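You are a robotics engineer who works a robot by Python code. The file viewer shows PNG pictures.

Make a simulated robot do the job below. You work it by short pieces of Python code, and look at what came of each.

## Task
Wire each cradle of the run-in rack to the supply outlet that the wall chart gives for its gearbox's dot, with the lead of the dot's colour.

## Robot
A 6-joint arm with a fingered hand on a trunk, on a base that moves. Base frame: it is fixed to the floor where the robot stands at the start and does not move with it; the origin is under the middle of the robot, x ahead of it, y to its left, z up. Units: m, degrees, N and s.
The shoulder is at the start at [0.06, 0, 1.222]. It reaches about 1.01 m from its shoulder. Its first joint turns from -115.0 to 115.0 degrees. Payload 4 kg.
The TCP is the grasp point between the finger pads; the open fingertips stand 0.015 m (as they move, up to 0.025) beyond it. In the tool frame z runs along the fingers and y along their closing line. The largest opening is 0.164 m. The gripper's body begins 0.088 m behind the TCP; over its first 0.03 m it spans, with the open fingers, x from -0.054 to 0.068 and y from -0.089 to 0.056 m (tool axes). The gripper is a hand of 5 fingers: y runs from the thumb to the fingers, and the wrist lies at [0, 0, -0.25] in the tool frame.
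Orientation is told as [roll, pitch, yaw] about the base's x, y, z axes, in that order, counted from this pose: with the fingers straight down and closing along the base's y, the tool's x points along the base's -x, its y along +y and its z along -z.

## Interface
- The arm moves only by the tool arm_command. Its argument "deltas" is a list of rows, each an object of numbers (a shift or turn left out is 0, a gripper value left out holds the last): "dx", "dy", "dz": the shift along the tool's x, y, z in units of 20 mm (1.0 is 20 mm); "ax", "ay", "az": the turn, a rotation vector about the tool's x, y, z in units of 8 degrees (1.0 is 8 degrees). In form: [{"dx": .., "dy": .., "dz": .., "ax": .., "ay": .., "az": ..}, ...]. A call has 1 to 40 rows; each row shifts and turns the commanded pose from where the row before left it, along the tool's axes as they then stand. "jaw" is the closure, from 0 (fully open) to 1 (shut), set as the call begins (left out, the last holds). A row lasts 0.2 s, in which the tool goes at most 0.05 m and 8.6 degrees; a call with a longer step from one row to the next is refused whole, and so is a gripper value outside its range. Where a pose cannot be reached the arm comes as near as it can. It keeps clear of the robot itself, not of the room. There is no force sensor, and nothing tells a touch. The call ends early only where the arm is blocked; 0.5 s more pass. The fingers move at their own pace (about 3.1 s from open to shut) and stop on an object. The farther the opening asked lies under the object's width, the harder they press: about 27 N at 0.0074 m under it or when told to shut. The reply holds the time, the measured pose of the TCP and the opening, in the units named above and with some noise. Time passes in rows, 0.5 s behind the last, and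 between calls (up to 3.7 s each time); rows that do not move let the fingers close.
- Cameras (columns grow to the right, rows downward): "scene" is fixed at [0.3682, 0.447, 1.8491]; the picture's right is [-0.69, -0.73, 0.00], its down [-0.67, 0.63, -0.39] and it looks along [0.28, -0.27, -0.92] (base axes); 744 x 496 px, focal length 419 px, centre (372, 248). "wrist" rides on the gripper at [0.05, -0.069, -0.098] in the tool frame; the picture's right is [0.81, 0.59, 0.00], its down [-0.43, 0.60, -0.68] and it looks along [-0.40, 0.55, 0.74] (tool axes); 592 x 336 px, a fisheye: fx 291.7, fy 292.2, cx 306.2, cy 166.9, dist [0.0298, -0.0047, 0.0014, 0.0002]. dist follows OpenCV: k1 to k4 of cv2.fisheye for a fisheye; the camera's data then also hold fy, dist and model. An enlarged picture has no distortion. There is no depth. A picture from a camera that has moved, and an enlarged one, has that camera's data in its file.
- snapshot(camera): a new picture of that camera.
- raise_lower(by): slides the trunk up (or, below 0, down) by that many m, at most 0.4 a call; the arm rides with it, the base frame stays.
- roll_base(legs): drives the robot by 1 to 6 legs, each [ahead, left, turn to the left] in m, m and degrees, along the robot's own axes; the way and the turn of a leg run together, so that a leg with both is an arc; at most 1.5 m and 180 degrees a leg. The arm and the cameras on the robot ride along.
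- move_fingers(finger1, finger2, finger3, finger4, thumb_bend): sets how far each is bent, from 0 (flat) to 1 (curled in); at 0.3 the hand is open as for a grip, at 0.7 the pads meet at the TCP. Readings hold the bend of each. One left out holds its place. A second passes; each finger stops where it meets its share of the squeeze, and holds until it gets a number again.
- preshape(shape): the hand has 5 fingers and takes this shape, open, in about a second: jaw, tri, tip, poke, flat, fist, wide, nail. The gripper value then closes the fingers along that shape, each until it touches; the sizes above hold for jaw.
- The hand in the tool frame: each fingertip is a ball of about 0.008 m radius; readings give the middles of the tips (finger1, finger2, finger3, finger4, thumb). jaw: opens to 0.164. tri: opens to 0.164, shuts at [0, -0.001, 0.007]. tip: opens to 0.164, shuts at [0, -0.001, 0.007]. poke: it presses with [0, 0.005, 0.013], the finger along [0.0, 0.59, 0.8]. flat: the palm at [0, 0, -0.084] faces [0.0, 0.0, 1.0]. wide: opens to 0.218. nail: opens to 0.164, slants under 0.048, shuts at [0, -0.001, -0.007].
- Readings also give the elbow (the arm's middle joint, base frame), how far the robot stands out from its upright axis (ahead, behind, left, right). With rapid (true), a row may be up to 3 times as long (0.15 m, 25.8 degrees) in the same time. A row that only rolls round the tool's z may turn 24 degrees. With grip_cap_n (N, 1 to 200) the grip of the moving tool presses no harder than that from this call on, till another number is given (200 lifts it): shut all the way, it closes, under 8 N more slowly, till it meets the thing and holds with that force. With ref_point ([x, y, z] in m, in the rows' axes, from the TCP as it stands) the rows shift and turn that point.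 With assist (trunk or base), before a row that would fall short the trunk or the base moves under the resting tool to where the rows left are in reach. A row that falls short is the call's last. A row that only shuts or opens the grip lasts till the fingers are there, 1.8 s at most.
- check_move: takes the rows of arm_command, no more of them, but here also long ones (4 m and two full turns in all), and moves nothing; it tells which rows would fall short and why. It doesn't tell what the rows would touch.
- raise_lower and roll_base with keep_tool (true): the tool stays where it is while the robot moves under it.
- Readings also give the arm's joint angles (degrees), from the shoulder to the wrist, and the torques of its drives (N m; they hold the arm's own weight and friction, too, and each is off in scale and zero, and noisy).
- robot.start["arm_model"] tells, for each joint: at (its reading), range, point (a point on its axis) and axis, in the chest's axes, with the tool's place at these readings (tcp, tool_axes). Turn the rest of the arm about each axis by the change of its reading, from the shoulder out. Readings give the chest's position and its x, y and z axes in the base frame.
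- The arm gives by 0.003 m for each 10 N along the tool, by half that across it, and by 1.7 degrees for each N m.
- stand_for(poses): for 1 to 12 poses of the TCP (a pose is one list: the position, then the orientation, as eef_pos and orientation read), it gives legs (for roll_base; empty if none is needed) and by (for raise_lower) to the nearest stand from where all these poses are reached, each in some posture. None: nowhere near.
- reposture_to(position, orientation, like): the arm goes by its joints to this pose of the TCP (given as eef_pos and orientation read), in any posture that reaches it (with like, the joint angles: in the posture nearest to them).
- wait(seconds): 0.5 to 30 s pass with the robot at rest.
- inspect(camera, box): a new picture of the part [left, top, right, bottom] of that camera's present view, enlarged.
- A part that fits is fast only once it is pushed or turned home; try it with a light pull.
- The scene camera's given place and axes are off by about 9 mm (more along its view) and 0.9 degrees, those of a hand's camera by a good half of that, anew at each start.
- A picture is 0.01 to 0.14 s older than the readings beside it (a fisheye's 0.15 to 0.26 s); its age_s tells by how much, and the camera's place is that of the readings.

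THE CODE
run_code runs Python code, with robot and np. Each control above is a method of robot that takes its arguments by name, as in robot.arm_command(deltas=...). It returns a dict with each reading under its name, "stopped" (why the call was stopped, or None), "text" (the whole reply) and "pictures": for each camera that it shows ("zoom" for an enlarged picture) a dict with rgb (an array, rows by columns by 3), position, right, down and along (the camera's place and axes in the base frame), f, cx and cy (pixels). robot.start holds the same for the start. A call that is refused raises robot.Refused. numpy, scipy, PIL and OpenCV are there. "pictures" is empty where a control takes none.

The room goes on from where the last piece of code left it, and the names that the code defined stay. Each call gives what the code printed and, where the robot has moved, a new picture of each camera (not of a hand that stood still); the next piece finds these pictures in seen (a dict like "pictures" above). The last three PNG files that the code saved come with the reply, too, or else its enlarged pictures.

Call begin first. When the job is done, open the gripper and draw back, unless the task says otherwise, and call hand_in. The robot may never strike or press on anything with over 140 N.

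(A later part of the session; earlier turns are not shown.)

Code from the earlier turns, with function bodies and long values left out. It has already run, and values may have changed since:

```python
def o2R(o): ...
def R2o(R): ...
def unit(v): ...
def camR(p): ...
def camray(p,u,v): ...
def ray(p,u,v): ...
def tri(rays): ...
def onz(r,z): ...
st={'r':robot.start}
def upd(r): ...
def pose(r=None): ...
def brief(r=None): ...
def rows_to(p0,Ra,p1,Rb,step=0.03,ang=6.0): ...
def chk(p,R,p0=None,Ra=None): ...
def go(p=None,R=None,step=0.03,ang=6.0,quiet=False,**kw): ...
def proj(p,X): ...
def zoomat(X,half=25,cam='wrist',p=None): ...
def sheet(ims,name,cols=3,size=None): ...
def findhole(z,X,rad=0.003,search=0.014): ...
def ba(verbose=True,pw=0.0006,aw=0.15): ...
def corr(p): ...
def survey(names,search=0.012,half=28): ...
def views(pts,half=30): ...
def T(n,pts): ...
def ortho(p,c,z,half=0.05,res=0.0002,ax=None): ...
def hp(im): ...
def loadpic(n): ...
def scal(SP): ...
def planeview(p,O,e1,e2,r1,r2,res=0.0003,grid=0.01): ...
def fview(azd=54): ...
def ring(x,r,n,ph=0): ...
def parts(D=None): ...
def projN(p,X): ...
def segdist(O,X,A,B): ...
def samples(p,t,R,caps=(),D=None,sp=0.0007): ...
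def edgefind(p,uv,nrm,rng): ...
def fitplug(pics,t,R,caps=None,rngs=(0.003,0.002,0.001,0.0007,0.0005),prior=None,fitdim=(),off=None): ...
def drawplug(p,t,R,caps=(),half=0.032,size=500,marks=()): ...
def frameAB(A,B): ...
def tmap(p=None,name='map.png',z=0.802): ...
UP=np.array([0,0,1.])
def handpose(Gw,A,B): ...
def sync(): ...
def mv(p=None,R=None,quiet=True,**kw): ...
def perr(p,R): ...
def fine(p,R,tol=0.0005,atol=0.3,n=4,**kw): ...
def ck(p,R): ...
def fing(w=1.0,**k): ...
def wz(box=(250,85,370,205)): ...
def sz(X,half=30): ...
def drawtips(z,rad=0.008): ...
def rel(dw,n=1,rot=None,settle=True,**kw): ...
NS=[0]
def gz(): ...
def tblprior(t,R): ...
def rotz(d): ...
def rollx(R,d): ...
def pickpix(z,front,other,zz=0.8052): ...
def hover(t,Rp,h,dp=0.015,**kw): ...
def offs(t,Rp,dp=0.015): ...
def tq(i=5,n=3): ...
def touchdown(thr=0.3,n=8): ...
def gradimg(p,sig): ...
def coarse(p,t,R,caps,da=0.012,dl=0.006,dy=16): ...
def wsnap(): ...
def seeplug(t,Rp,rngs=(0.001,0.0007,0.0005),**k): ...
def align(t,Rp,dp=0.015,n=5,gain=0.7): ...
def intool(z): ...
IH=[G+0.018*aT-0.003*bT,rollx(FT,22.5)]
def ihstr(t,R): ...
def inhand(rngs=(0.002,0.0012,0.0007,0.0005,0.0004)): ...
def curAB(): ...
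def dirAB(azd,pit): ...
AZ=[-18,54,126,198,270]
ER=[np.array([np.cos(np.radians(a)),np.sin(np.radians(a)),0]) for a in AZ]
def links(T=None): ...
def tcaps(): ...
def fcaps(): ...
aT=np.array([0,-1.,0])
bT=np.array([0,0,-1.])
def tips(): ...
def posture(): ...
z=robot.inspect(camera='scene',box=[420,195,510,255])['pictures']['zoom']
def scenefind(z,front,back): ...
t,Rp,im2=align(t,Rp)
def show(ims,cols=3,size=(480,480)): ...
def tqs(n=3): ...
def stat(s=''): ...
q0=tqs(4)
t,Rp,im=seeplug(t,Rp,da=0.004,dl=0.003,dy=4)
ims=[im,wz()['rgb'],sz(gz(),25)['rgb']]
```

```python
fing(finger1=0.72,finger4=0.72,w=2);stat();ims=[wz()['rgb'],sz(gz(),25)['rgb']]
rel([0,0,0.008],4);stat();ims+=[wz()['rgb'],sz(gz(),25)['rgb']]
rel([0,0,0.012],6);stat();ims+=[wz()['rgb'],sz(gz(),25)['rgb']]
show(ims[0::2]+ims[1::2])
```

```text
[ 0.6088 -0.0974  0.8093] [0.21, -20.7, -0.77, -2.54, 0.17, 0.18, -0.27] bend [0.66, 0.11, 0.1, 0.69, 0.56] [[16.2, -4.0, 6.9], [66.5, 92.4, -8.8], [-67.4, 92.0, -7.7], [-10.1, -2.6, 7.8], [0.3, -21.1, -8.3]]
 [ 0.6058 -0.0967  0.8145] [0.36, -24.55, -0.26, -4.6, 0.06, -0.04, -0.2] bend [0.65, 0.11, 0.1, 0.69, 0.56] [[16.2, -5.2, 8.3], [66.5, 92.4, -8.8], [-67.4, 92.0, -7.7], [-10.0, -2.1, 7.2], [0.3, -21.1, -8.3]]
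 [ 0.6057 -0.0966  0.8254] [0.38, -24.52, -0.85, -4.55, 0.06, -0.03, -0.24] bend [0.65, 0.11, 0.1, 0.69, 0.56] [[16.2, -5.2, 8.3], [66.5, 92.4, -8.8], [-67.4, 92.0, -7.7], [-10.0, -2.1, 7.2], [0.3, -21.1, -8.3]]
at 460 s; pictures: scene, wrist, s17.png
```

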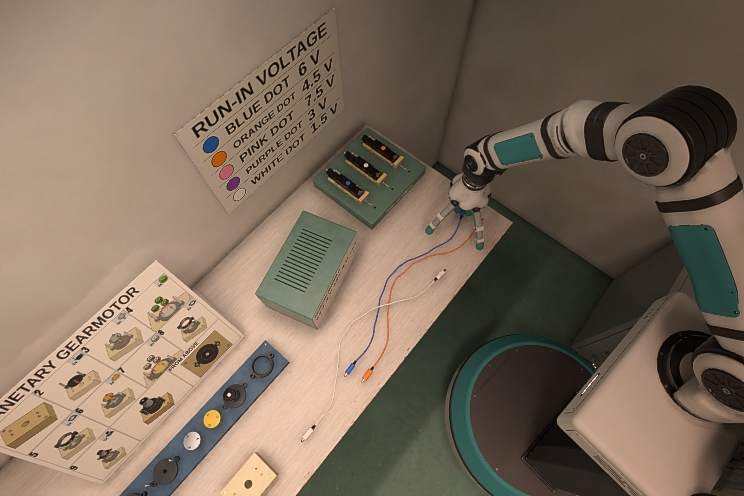

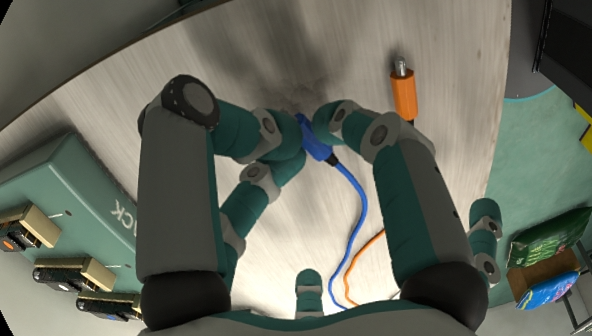

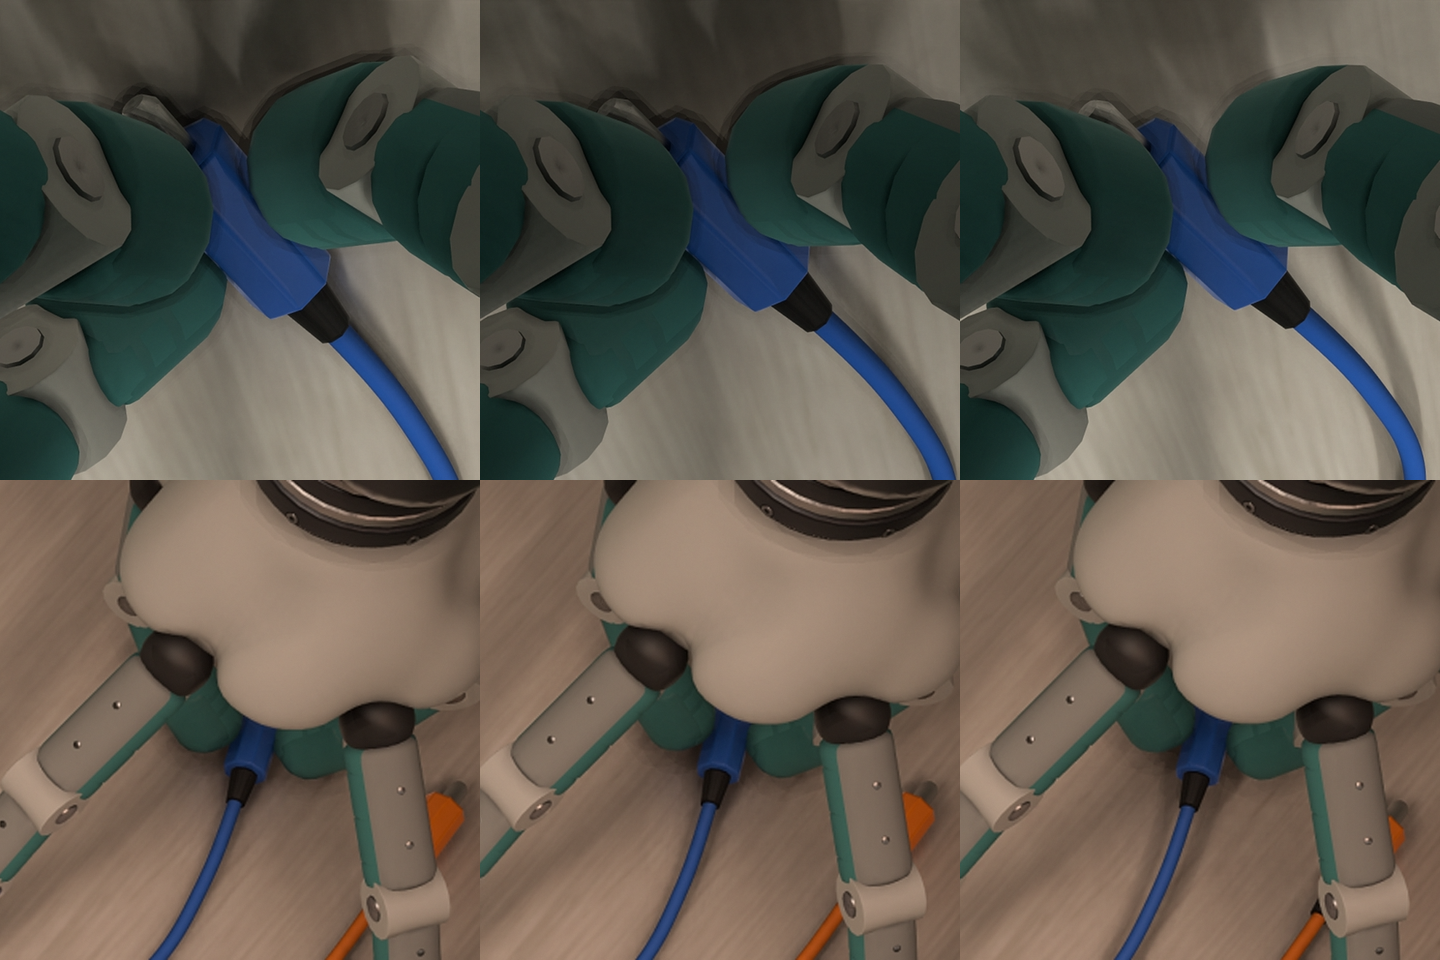

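```python
def ihstr(t,R):
    a=R[:,0];return f"front {np.round(t*1000,1)} tip {np.round((t+0.009*a)*1000,1)} axis {np.round(a,3)} theta {np.degrees(np.arcsin(a[2])):.1f}"
def inhand(rngs=(0.003,0.002,0.0012,0.0007,0.0005,0.0004)):
    z=intool(wz((250,80,370,200)));cp=tcaps();IH[:]=fitplug([z],IH[0],IH[1],[cp],rngs=rngs);print(ihstr(*IH));return drawplug(z,*IH,cp,half=0.028)
IH[:]=[np.array([0.002,-0.016,0.011]),rollx(frameAB([-0.1,-1,0],bT),22.5)]
rel([0,0,0.007],4);ims=[inhand()]
fing(thumb_bend=0.635,w=1.5);stat();ims+=[wz()['rgb'],sz(gz(),25)['rgb']]
show(ims)
```

```text
front [  2.5 -16.2  10.8] tip [  2.2 -25.2  10.2] axis [-0.04  -0.997 -0.065] theta -3.7
 [ 0.6068 -0.0971  0.8321] [0.7, -24.42, -0.78, -4.76, 0.05, -0.05, -0.23] bend [0.67, 0.11, 0.1, 0.7, 0.63] [[12.2, -4.8, 7.8], [66.5, 92.4, -8.8], [-67.4, 92.0, -7.7], [-8.0, -2.1, 5.4], [-0.2, -21.9, 7.4]]
at 464 s; pictures: scene, wrist, s18.png
```

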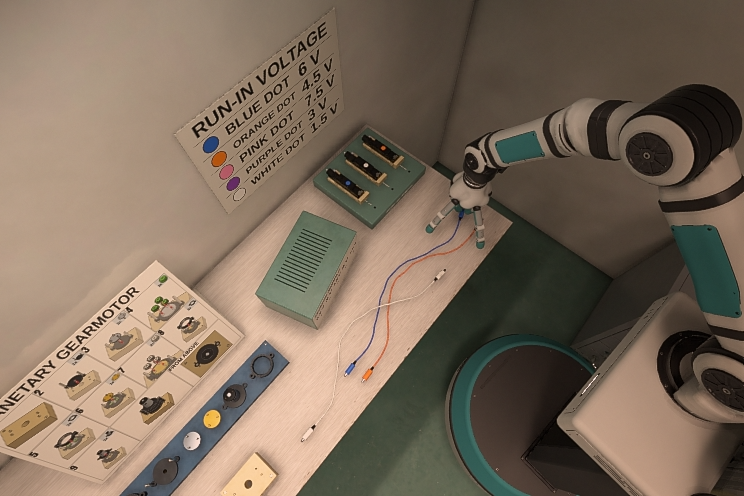

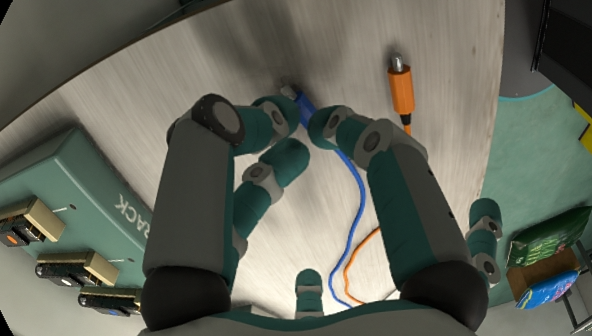

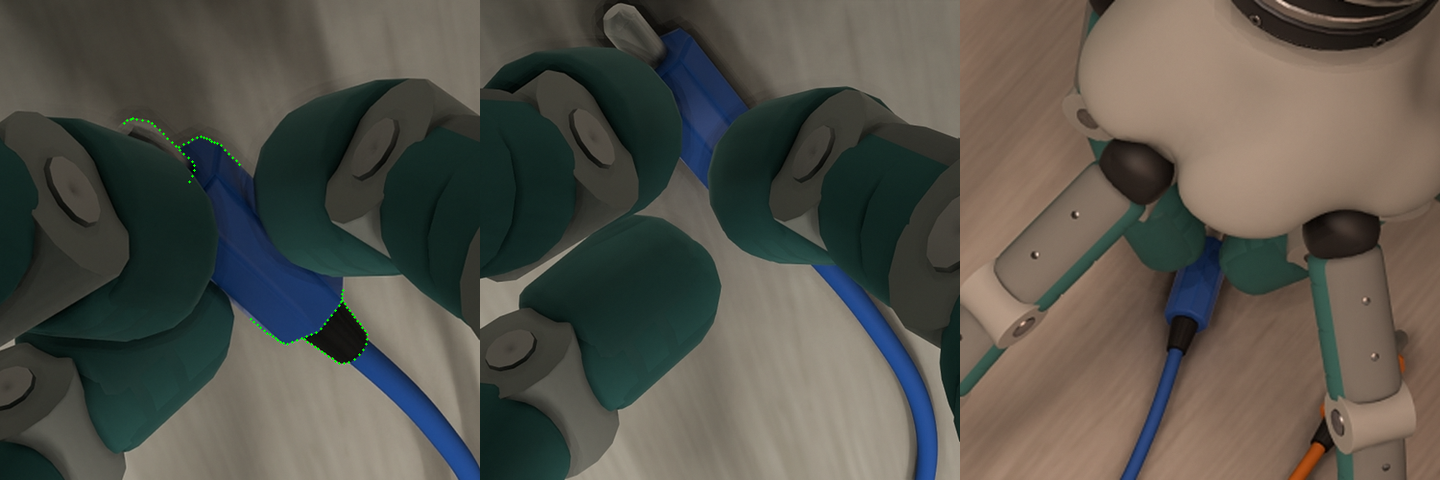

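```python
fing(finger1=0.5,finger4=0.5,thumb_bend=0.4)
rel([0,0,0.03],3)
upd(robot.preshape(shape='nail'))
t,Rp,im=seeplug(t,Rp);print(t,Rp[:,0])
aT=np.array([1.,0,0]);FT=frameAB(aT,bT);G=np.array([0,0,-0.007])
A=unit(Rp[:,0]*[1,1,0])
for s in (1,-1):
    FT=frameAB(s*aT,bT);p,R=handpose(t+[0,0,0.05],A,UP);print(s,R2o(R),ck(p,R))
show([im])
```

```text
[ 0.6087 -0.111   0.8052] [ 0.4603 -0.8873 -0.027 ]
1 [  0.       0.     117.4201] would fall short: row 3, 4, 5 (row 3: joint 6 at its end (1 is at the shoulder); short by 0.003 m and 7.0 degrees; another posture of the arm reaches the last pose; with assist the robot looks for a place from which the rows are in reach)
-1 [  0.       0.     -62.5799] every row is in reach
at 469 s; pictures: scene, wrist, s19.png
```

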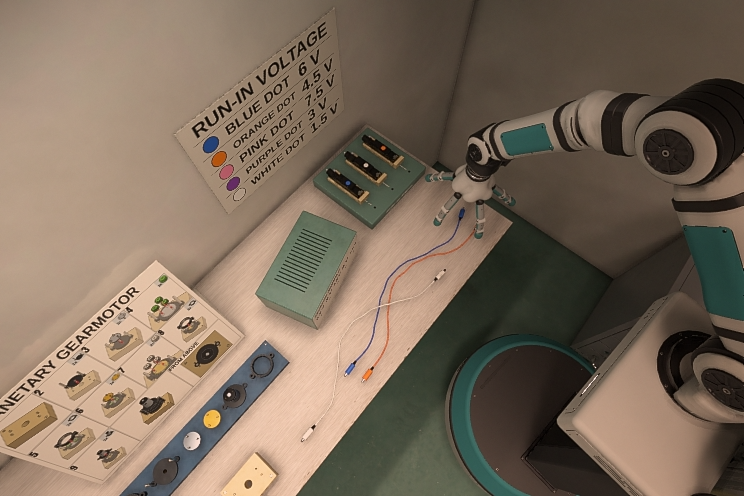

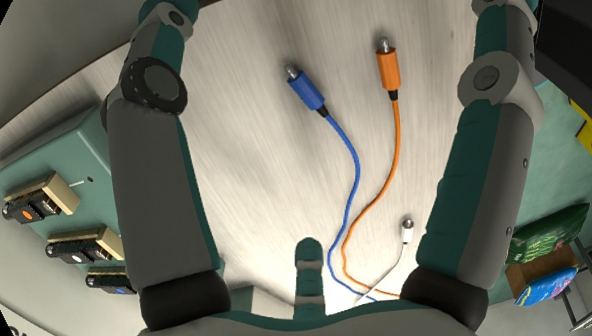

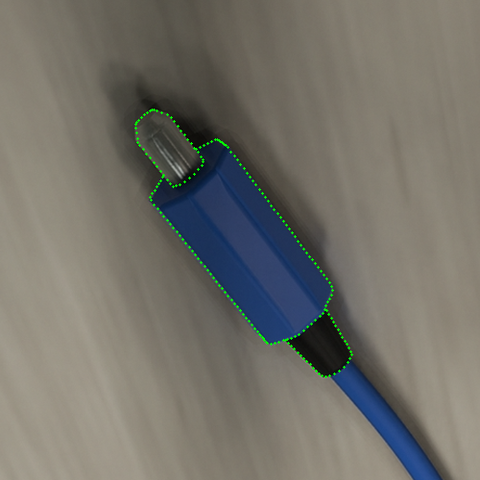

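```python
aT=np.array([-1.,0,0]);FT=frameAB(aT,bT)
hover(t,Rp,0.86,dp=0.013);upd(robot.arm_command(deltas=[{}]*12,jaw=0.83,grip_cap_n=200))
hover(t,Rp,0.826,dp=0.013);t,Rp,im=align(t,Rp,dp=0.013)
def touchdown(thr=1.6,n=10,step=0.0012):
    q0=tqs(4)
    for i in range(n):
        rel([0,0,-step]);q=tqs(2)-q0;print(np.round(gz(),4),np.round(q,2),np.round(1000*np.array(st['r']['fingertips'])[:,2],1).tolist())
        if q[1]+q[3]>thr: break
rel([0,0,0.8145-gz()[2]],3);touchdown()
ims=[im,wz()['rgb']]
upd(robot.arm_command(deltas=[{}]*8,jaw=1.0,grip_cap_n=5));upd(robot.wait(seconds=1));stat();print(st['r']['opening']);ims.append(wz()['rgb'])
rel([0,0,0.016],2);stat();print(st['r']['opening'])
IH[:]=[G+0.013*aT+[0,0,0.002],rollx(FT,22.5)];ims.append(inhand());ims.append(sz(gz(),25)['rgb'])
show(ims)
```

```text
off [-0.9 -0.9 -0.3] [ 0.6037 -0.0996  0.8257]
  off [ 1.6 -0.6 -0.3] [ 0.6039 -0.0972  0.8259]
  off [-1.  -1.1 -0.2] [ 0.6043 -0.1     0.8263]
  off [-0.  -0.7 -0.1] [ 0.6042 -0.0983  0.8256]
  off [-0.  -0.8 -0.2] [ 0.6042 -0.0983  0.8256]
[ 0.6046 -0.099   0.8141] [ 0.06  0.03  0.07 -0.07 -0.02  0.02  0.02] [-11.1, -7.5, -7.9, -10.0, -7.1]
[ 0.6042 -0.0968  0.8125] [-0.    0.14 -0.01 -0.17 -0.04 -0.02  0.05] [-11.1, -7.5, -7.9, -10.0, -7.1]
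[ 0.6051 -0.0968  0.8104] [ 0.17  0.2   0.04  0.11 -0.04  0.04  0.04] [-11.1, -7.5, -7.9, -10.0, -7.1]
[ 0.6056 -0.0987  0.8109] [-0.07  0.1   0.26  0.05  0.01  0.05  0.06] [-11.1, -7.5, -7.9, -10.0, -7.1]
[ 0.6043 -0.0976  0.8093] [ 0.04  0.04 -0.13 -0.03 -0.04  0.07  0.  ] [-11.1, -7.5, -7.9, -10.0, -7.1]
[ 0.6053 -0.0981  0.8072] [ 0.27  0.34 -0.23  0.36 -0.03  0.    0.04] [-11.1, -6.7, -7.9, -10.0, -8.0]
[ 0.6052 -0.0971  0.8068] [ 0.2   1.16  0.01  0.44 -0.02 -0.18 -0.  ] [-11.1, -8.1, -7.9, -10.0, -8.0]
 [ 0.6049 -0.0968  0.8068] [1.07, -23.77, -1.1, -4.26, -0.1, -0.46, -0.26] bend [0.11, 0.73, 0.73, 0.15, 0.61] [[107.4, -35.1, -5.6], [7.9, 10.7, -7.9], [-8.6, 10.9, -7.8], [-101.1, -34.2, -2.0], [0.1, -14.0, -7.7]]
0.0127
 [ 0.6043 -0.0989  0.8213] [0.61, -24.61, -0.8, -4.79, 0.05, 0.05, -0.21] bend [0.23, 0.73, 0.73, 0.15, 0.61] [[93.9, -31.0, 2.9], [7.9, 10.7, -7.9], [-8.6, 10.9, -7.8], [-101.1, -34.2, -2.0], [0.1, -14.0, -7.7]]
0.0127
front [-12.9  -1.9  -7.7] tip [-21.9  -2.   -7.8] axis [-1.    -0.008 -0.019] theta -1.1
at 505 s; pictures: scene, wrist, s20.png
```

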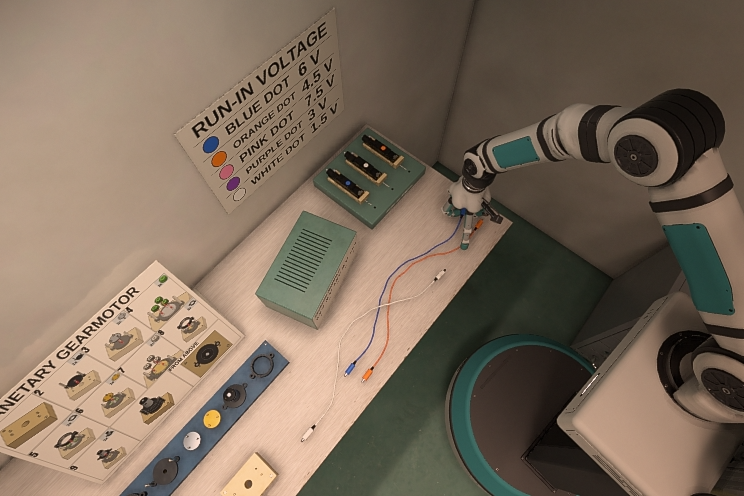

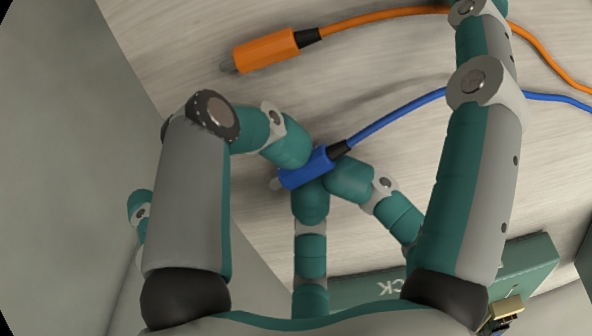

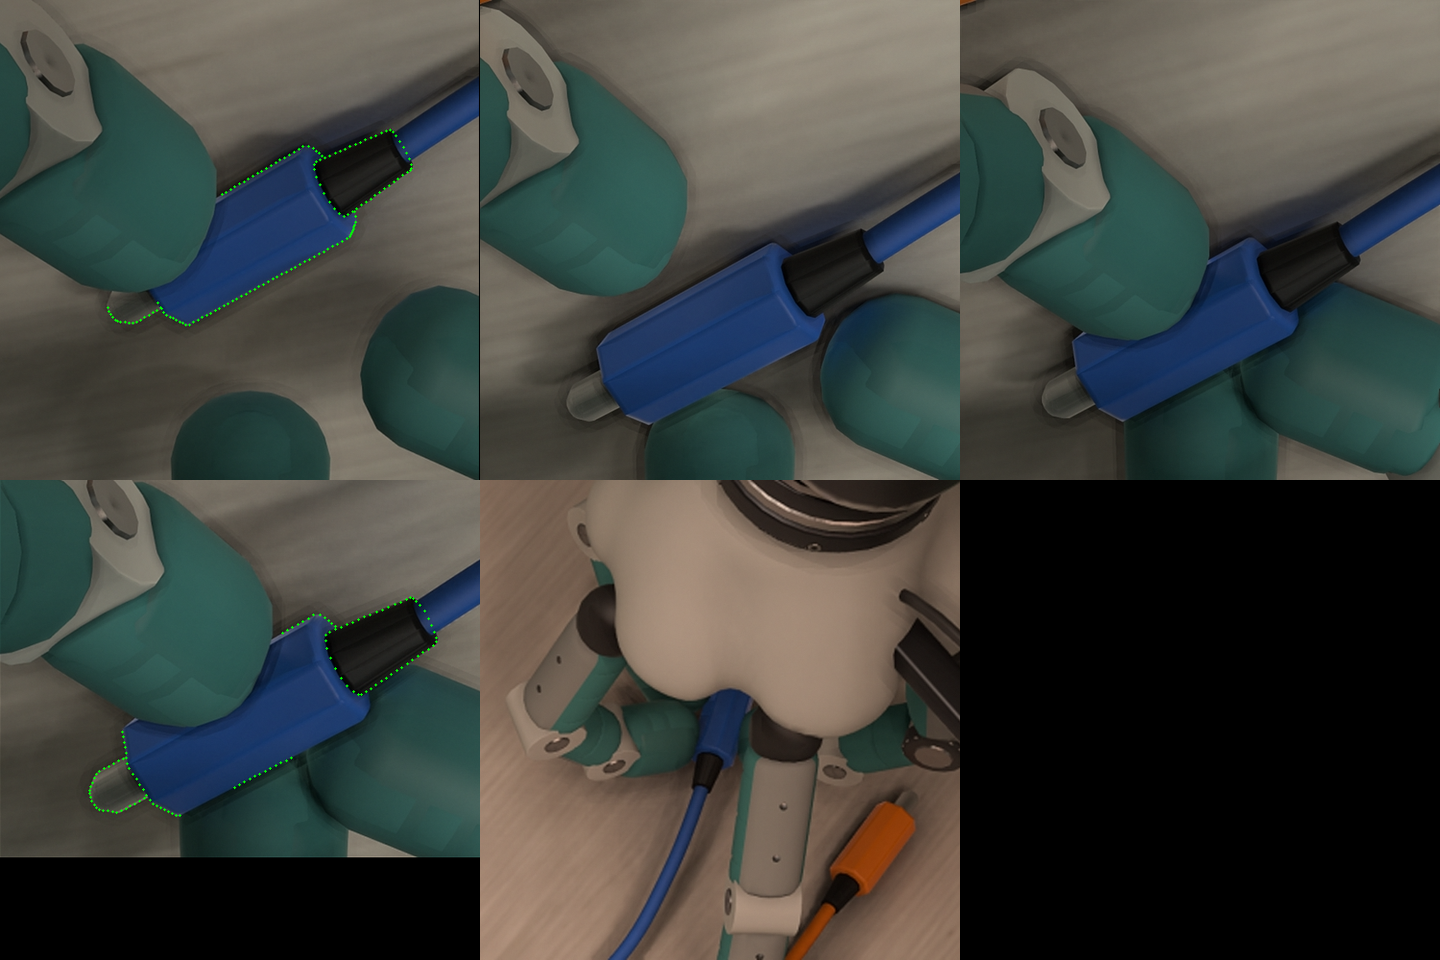

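```python
rel([0,0,0.014],4);stat()
fing(finger1=0,finger4=0,w=0.5);stat();ims=[inhand()]
fing(finger2=0.55,w=1);stat();ims.append(inhand());ims.append(sz(gz(),25)['rgb'])
show(ims)
```

```text
[ 0.6044 -0.0973  0.8366] [0.63, -24.47, -1.03, -4.73, 0.13, 0.01, -0.19] bend [0.23, 0.73, 0.73, 0.15, 0.61] [[94.0, -30.5, 3.8], [7.9, 10.7, -7.9], [-8.6, 10.9, -7.8], [-101.1, -34.2, -2.0], [0.1, -14.0, -7.7]]
 [ 0.6044 -0.0973  0.8365] [0.66, -24.73, -0.79, -4.6, 0.03, 0.02, -0.2] bend [0.17, 0.73, 0.73, 0.14, 0.61] [[101.4, -32.9, -1.6], [7.9, 10.7, -7.9], [-8.5, 12.1, -8.1], [-104.7, -34.3, -3.0], [0.1, -14.0, -7.7]]
front [-13.   -1.8  -7.7] tip [-22.   -1.9  -7.8] axis [-1.    -0.008 -0.013] theta -0.8
 [ 0.6044 -0.0973  0.8365] [0.76, -24.71, -0.74, -4.54, 0.01, 0.07, -0.24] bend [0.09, 0.68, 0.72, 0.13, 0.62] [[109.0, -35.3, -8.6], [12.8, 16.5, -4.1], [-8.6, 11.7, -7.1], [-105.8, -35.1, -5.0], [0.1, -11.9, -9.4]]
front [-13.5  -2.2  -7.8] tip [-22.3  -3.6  -8.3] axis [-0.986 -0.159 -0.054] theta -3.1
at 510 s; pictures: scene, wrist, s21.png
```

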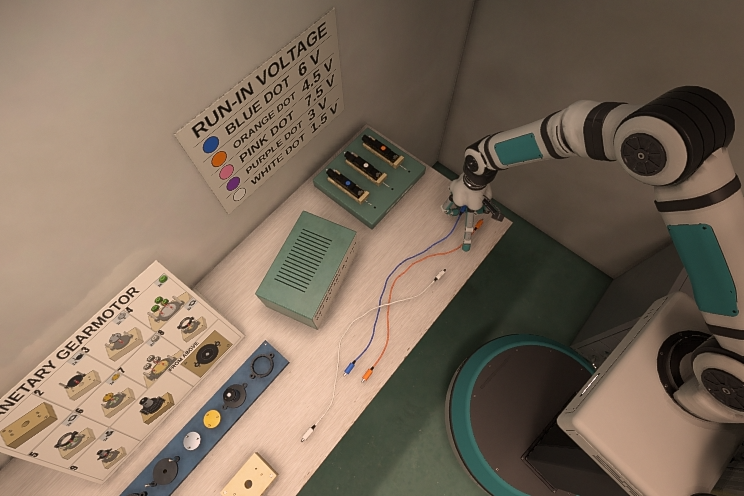

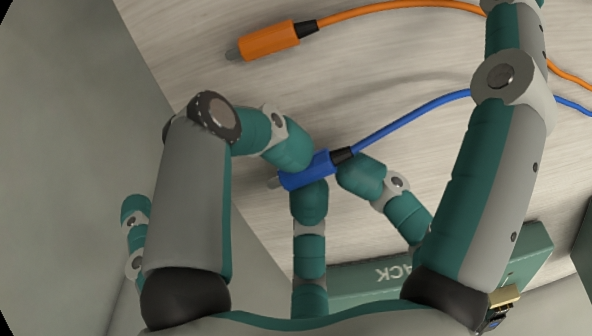

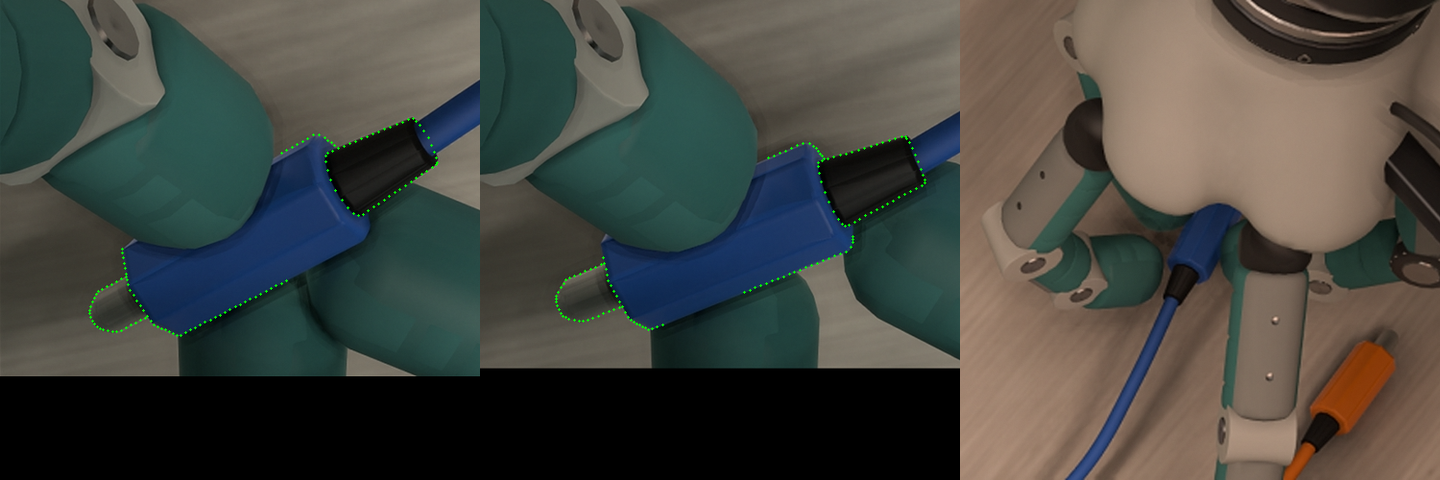

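```python
upd(robot.wait(seconds=5));stat();ims=[inhand()]
for b in [0.63,0.66,0.68,0.70]:
    fing(finger2=b,w=3);stat(b);ims.append(inhand())
ims.append(sz(gz(),25)['rgb'])
show(ims)
```

```text
[ 0.6044 -0.0973  0.8365] [0.59, -24.6, -1.15, -4.79, 0.09, 0.05, -0.2] bend [0.09, 0.68, 0.72, 0.13, 0.62] [[109.0, -35.3, -8.6], [12.8, 16.5, -4.1], [-8.6, 11.7, -7.1], [-105.8, -35.1, -5.0], [0.1, -11.9, -9.4]]
front [-13.5  -2.2  -7.8] tip [-22.3  -3.6  -8.3] axis [-0.986 -0.159 -0.054] theta -3.1
0.63 [ 0.6044 -0.0973  0.8365] [0.57, -24.82, -0.86, -4.52, 0.08, 0.01, -0.23] bend [0.02, 0.69, 0.72, 0.1, 0.62] [[110.6, -35.7, -9.4], [11.2, 15.3, -3.4], [-8.6, 11.7, -7.1], [-108.0, -35.2, -7.9], [0.1, -11.9, -9.4]]
front [-13.6  -2.3  -8. ] tip [-22.4  -3.7  -8.7] axis [-0.985 -0.156 -0.074] theta -4.2
0.66 [ 0.6044 -0.0973  0.8365] [0.72, -24.83, -0.74, -4.73, 0.03, 0.07, -0.23] bend [0.02, 0.69, 0.72, 0.09, 0.62] [[110.6, -35.7, -9.4], [11.3, 14.8, -2.9], [-8.6, 11.7, -7.1], [-109.9, -36.2, -10.0], [0.1, -11.9, -9.4]]
front [-13.6  -2.4  -8.3] tip [-22.5  -3.8  -9.1] axis [-0.983 -0.156 -0.096] theta -5.5
0.68 [ 0.6044 -0.0973  0.8365] [0.91, -24.8, -0.61, -4.65, 0.08, 0.03, -0.23] bend [0.02, 0.69, 0.72, 0.09, 0.62] [[110.6, -35.7, -9.4], [10.4, 14.0, -2.2], [-8.6, 11.7, -7.1], [-109.7, -36.8, -8.7], [0.1, -11.9, -9.4]]
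front [-13.6  -2.5  -8.8] tip [-22.5  -3.8 -10. ] axis [-0.98  -0.143 -0.138] theta -8.0
0.7 [ 0.6044 -0.0973  0.8365] [0.38, -25.02, -0.67, -4.59, -0.01, 0.03, -0.22] bend [0.02, 0.69, 0.72, 0.09, 0.62] [[110.6, -35.7, -9.4], [10.1, 14.0, -0.1], [-8.6, 11.7, -7.1], [-109.7, -36.8, -8.7], [0.1, -11.9, -9.4]]
front [-13.6  -2.3  -9.1] tip [-22.4  -3.4 -10.6] axis [-0.977 -0.122 -0.174] theta -10.0
at 531 s; pictures: scene, wrist, s22.png
```

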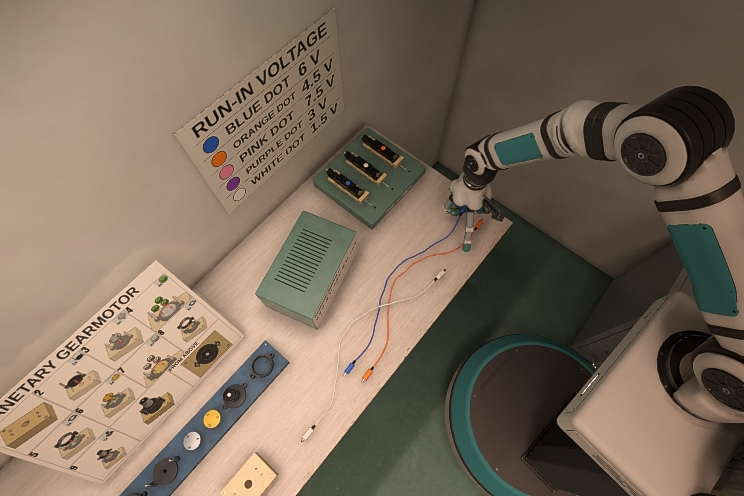

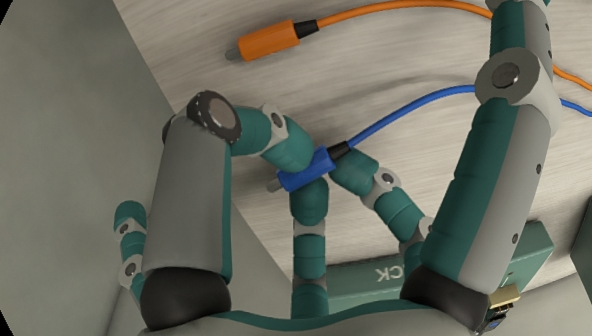

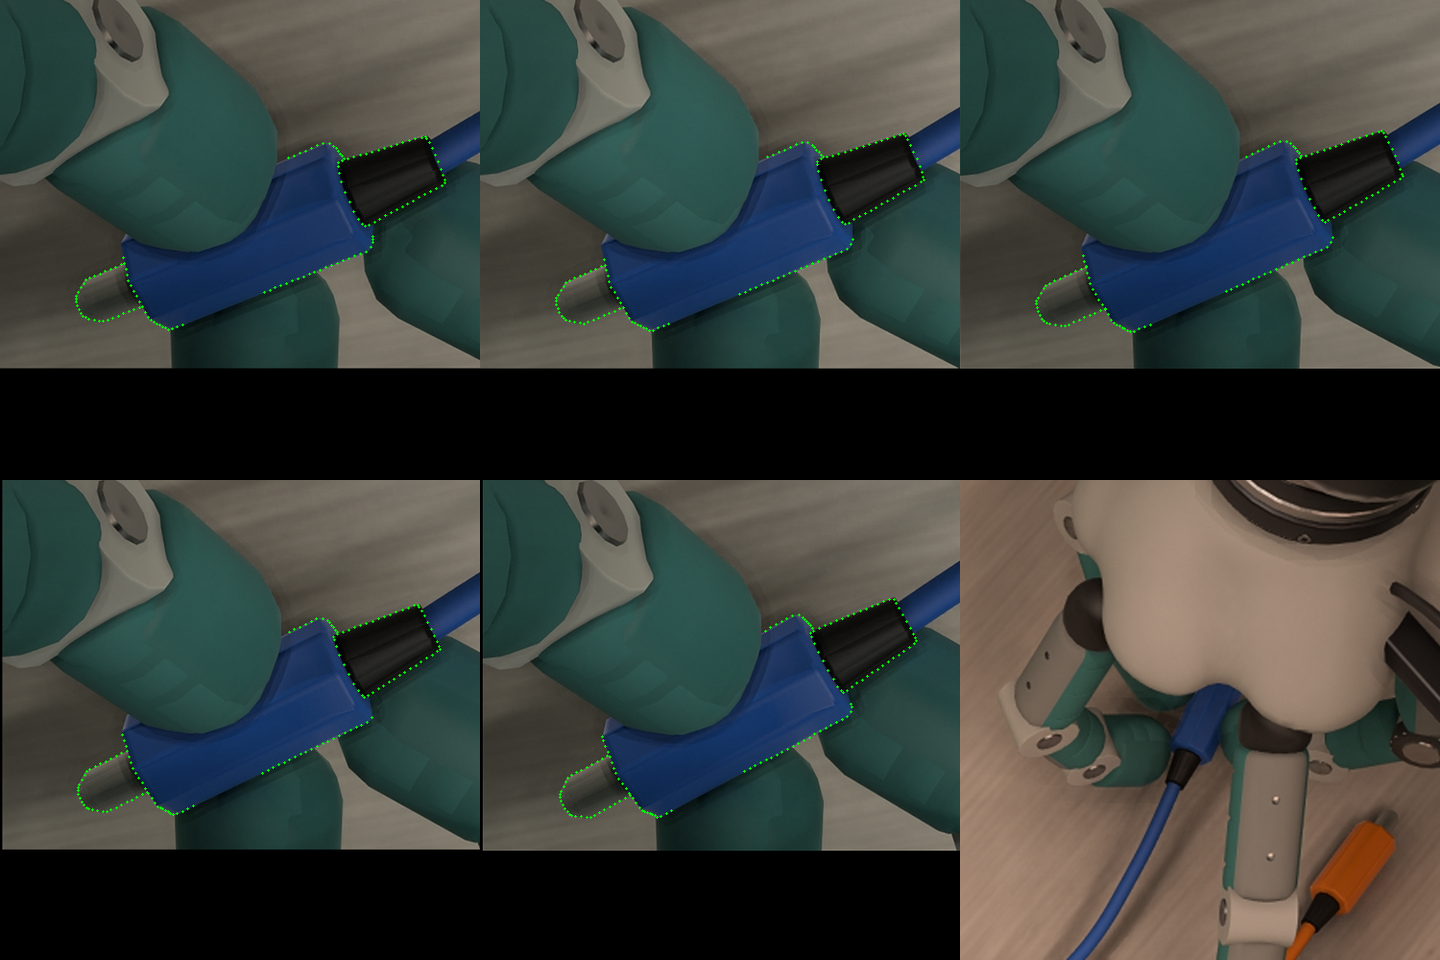

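```python
rel([0,0,0],grip_cap_n=9);stat()
fing(finger2=0.5,w=2);stat();ims=[inhand()]
show(ims+[sz(gz(),25)['rgb']])
```

```text
[ 0.6044 -0.0973  0.8365] [0.48, -24.69, -0.51, -4.58, 0.05, -0.02, -0.19] bend [0.02, 0.69, 0.72, 0.09, 0.62] [[110.6, -35.7, -9.4], [8.8, 14.4, 1.3], [-8.6, 11.7, -7.1], [-109.7, -36.8, -8.7], [0.1, -11.9, -9.4]]
 [ 0.6044 -0.0973  0.8365] [0.51, -24.73, -0.67, -4.31, 0.03, 0.03, -0.19] bend [0.02, 0.65, 0.72, 0.09, 0.62] [[110.6, -35.7, -9.4], [13.2, 18.8, 1.2], [-8.6, 11.7, -7.1], [-109.7, -36.8, -8.7], [0.1, -11.9, -9.4]]
front [-13.6  -2.7  -8.9] tip [-22.3  -4.3 -10.4] axis [-0.969 -0.182 -0.168] theta -9.7
at 535 s; pictures: scene, wrist, s23.png
```

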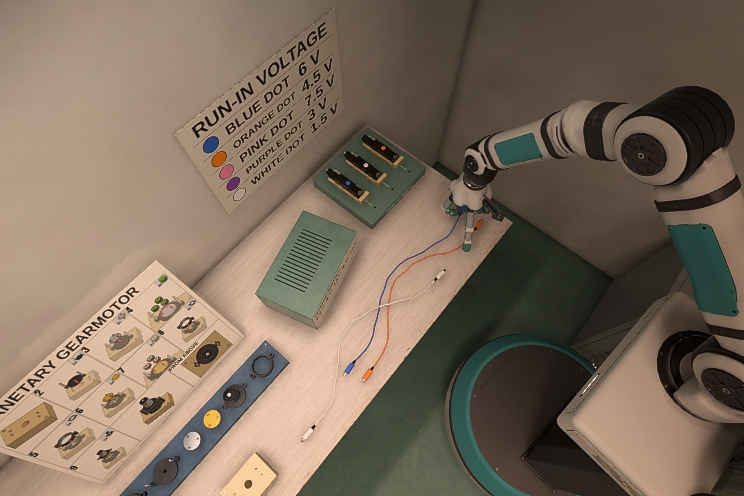

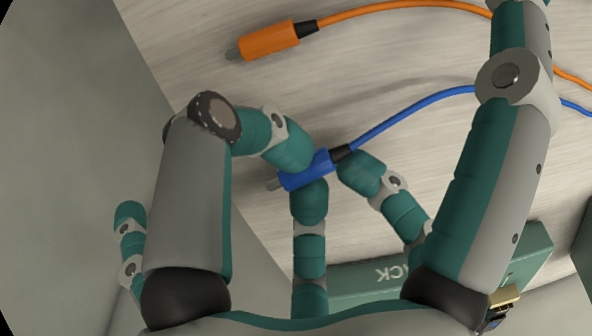

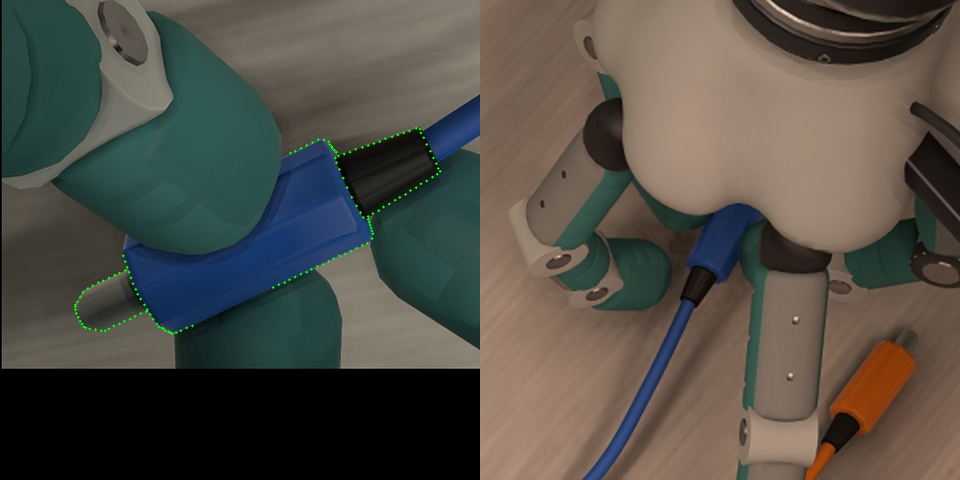

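```python
for i in range(5):
    r=upd(robot.move_fingers(finger2=0.55));print(r['time_s'],r['bend'],r['fingertips'][1],r['stopped'])
print(r['text'])
show([inhand(),sz(gz(),25)['rgb']])
```

```text
535.4 [0.02, 0.58, 0.72, 0.09, 0.62] [0.0186, 0.0275, 0.0057] None
536.3 [0.02, 0.55, 0.72, 0.09, 0.62] [0.0232, 0.0314, 0.006] None
537.2 [0.02, 0.55, 0.72, 0.09, 0.62] [0.0232, 0.0314, 0.006] None
538.1 [0.02, 0.55, 0.72, 0.09, 0.62] [0.0232, 0.0314, 0.006] None
539.0 [0.02, 0.55, 0.72, 0.09, 0.62] [0.0232, 0.0314, 0.006] None
time_s: 539.0
eef_pos: [0.6044, -0.0973, 0.8295]
orientation: [0.0, -0.2, -62.8]
opening: 0.0989
shape: fingers
bend: [0.02, 0.55, 0.72, 0.09, 0.62]
fingertips: [[0.1106, -0.0357, -0.0094], [0.0232, 0.0314, 0.006], [-0.0086, 0.0117, -0.0071], [-0.1097, -0.0368, -0.0087], [0.0001, -0.0119, -0.0094]]
joint angles: [10.2, 52.9, 0.0, 95.4, -0.4, 31.4, -36.9]
joint torques: [0.62, -24.73, -0.56, -4.58, 0.06, 0.02, -0.2]
elbow: [0.3599, -0.0526, 1.4007]
trunk travel left (down, up): [-0.75, 0.24]
robot x, y, heading: [-0.003, -0.004, 0.1]
stands out: [0.675, 0.308, 0.308, 0.308]
chest position: [0.0023, 0.0004, 1.2211]
chest axes: [[1.0, 0.0, -0.002], [0.0, 1.0, -0.0004], [0.002, 0.0004, 1.0]]
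front [-13.6  -2.7  -9. ] tip [-22.3  -4.3 -10.5] axis [-0.969 -0.183 -0.167] theta -9.6
at 539 s; pictures: scene, wrist, s24.png
```

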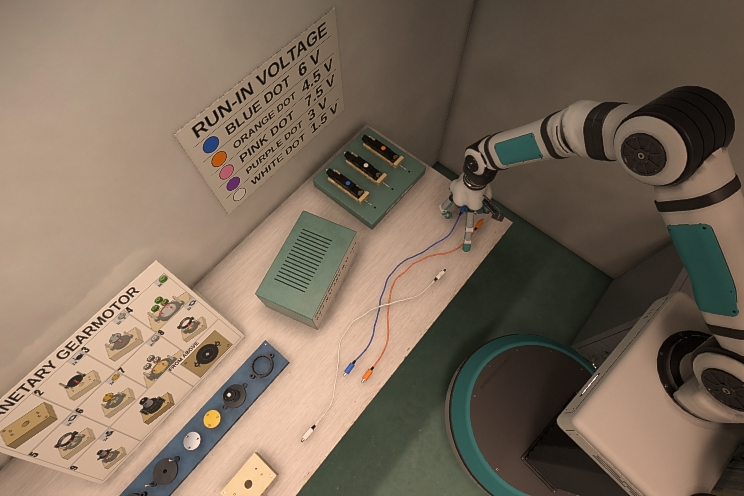

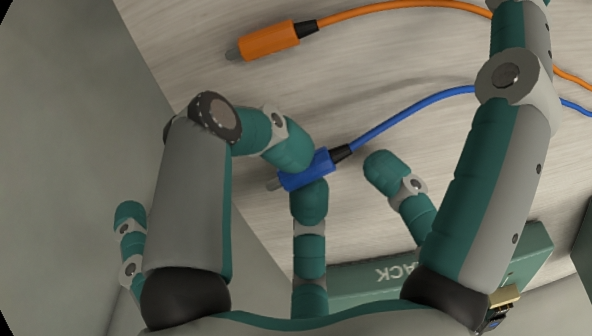

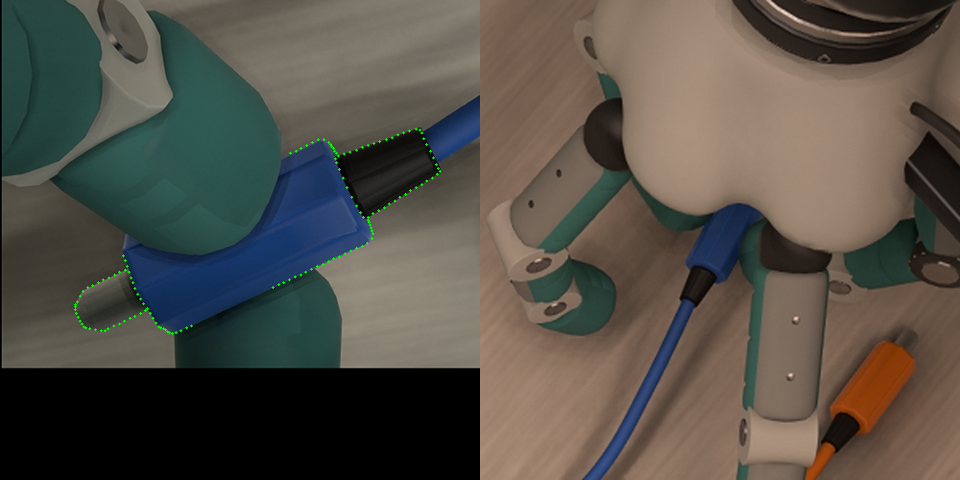

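```python
def fset(n=4,tol=0.012,**k):
    idx={'finger1':0,'finger2':1,'finger3':2,'finger4':3,'thumb_bend':4}
    for i in range(n):
        r=upd(robot.move_fingers(**k))
        if all(abs(r['bend'][idx[a]]-b)<tol for a,b in k.items()): break
    upd(robot.wait(seconds=0.5))
ims=[]
for b in [0.63,0.655,0.68,0.70]:
    fset(2,finger2=b);stat(b);ims.append(inhand())
ims.append(sz(gz(),25)['rgb'])
show(ims)
```

```text
0.63 [ 0.6044 -0.0973  0.8365] [0.56, -24.64, -0.72, -4.59, 0.06, 0.0, -0.2] bend [0.02, 0.61, 0.72, 0.09, 0.62] [[110.6, -35.7, -9.4], [15.2, 21.2, 6.9], [-8.6, 11.7, -7.1], [-109.7, -36.8, -8.7], [0.1, -11.9, -9.4]]
front [-13.5  -2.7  -9. ] tip [-22.2  -4.4 -10.6] axis [-0.966 -0.191 -0.174] theta -10.0
0.655 [ 0.6044 -0.0973  0.8365] [0.43, -24.75, -0.96, -4.5, 0.12, 0.02, -0.25] bend [0.02, 0.65, 0.72, 0.09, 0.62] [[110.6, -35.7, -9.4], [11.0, 14.7, 7.0], [-8.6, 11.7, -7.1], [-109.7, -36.8, -8.7], [0.1, -11.9, -9.4]]
front [-13.5  -2.7  -9. ] tip [-22.2  -4.4 -10.6] axis [-0.966 -0.192 -0.174] theta -10.0
0.68 [ 0.6044 -0.0973  0.8365] [0.99, -24.82, -0.66, -4.92, 0.01, -0.02, -0.23] bend [0.02, 0.67, 0.72, 0.09, 0.62] [[110.6, -35.7, -9.4], [8.7, 12.3, 6.8], [-8.6, 11.7, -7.1], [-109.7, -36.8, -8.7], [0.1, -11.9, -9.4]]
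front [-13.6  -2.6  -9. ] tip [-22.3  -4.3 -10.5] axis [-0.967 -0.189 -0.171] theta -9.9
0.7 [ 0.6044 -0.0973  0.8365] [0.68, -24.73, -1.2, -4.87, 0.01, 0.01, -0.2] bend [0.02, 0.7, 0.72, 0.09, 0.62] [[110.6, -35.7, -9.4], [5.3, 7.3, 6.2], [-9.4, 12.1, -7.8], [-109.7, -36.8, -8.7], [0.2, -13.3, -9.1]]
front [-13.9  -2.1  -8.2] tip [-22.8  -3.   -9.2] axis [-0.988 -0.104 -0.111] theta -6.4
at 547 s; pictures: scene, wrist, s25.png
```

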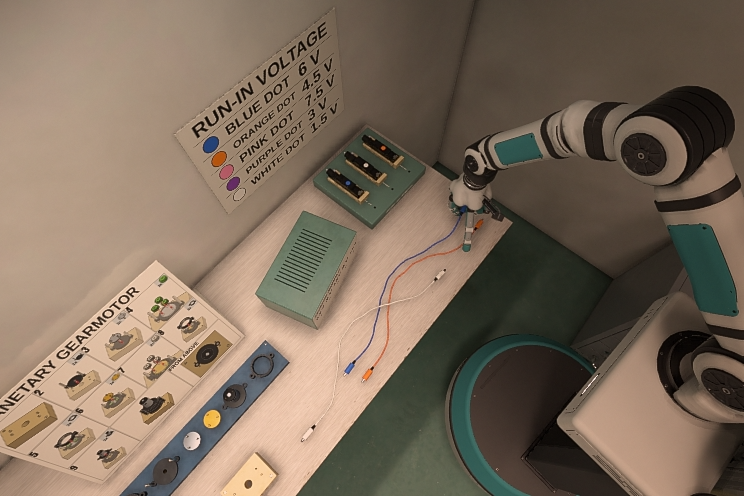

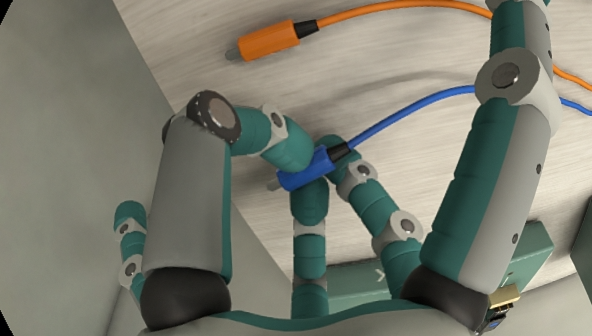

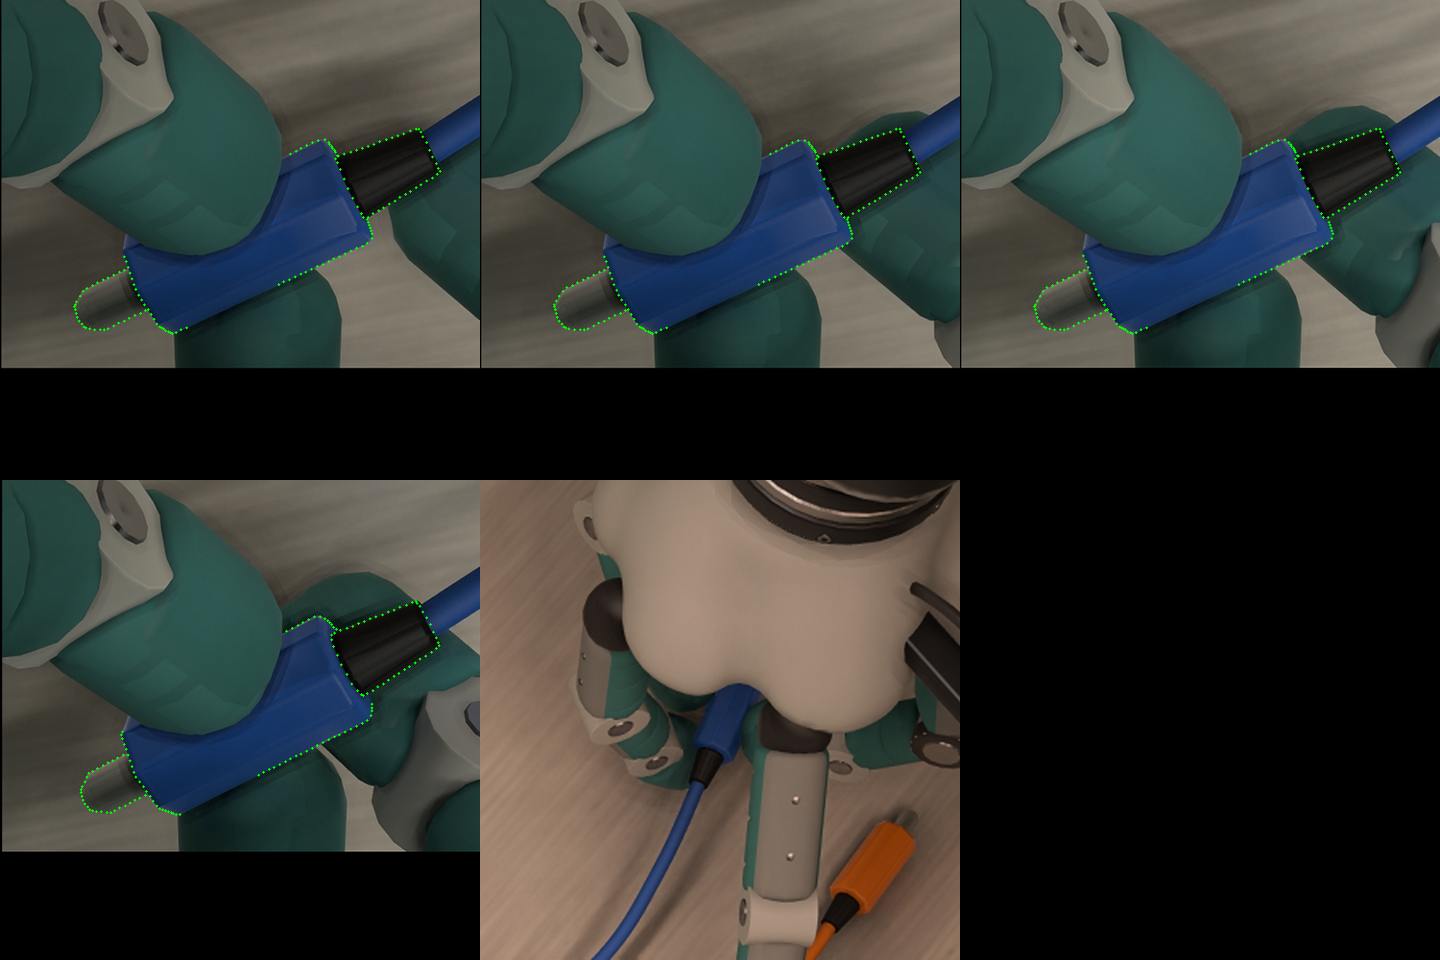

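```python
upd(robot.arm_command(deltas=[{}],jaw=1.0));stat();print(st['r']['shape'],st['r']['opening']);ims=[wz()['rgb']]
upd(robot.wait(seconds=2));stat();ims+=[wz()['rgb'],sz(gz(),25)['rgb']]
show(ims)
```

```text
[ 0.6044 -0.0973  0.8365] [0.58, -24.74, -0.61, -4.6, 0.13, 0.03, -0.24] bend [0.1, 0.77, 0.74, 0.1, 0.62] [[108.0, -34.7, -7.0], [0.3, 0.1, -6.1], [-7.6, 10.2, -9.2], [-109.0, -34.9, -6.6], [0.1, -11.2, -10.4]]
nail 0.0049
 [ 0.6044 -0.0973  0.8365] [0.23, -24.79, -0.88, -4.61, 0.02, 0.02, -0.22] bend [0.22, 0.74, 0.73, 0.23, 0.88] [[96.2, -32.0, 1.7], [4.3, 4.4, -3.3], [-7.1, 7.9, -4.8], [-93.6, -31.0, 2.4], [0.8, -6.6, -7.5]]
at 550 s; pictures: scene, wrist, s26.png
```

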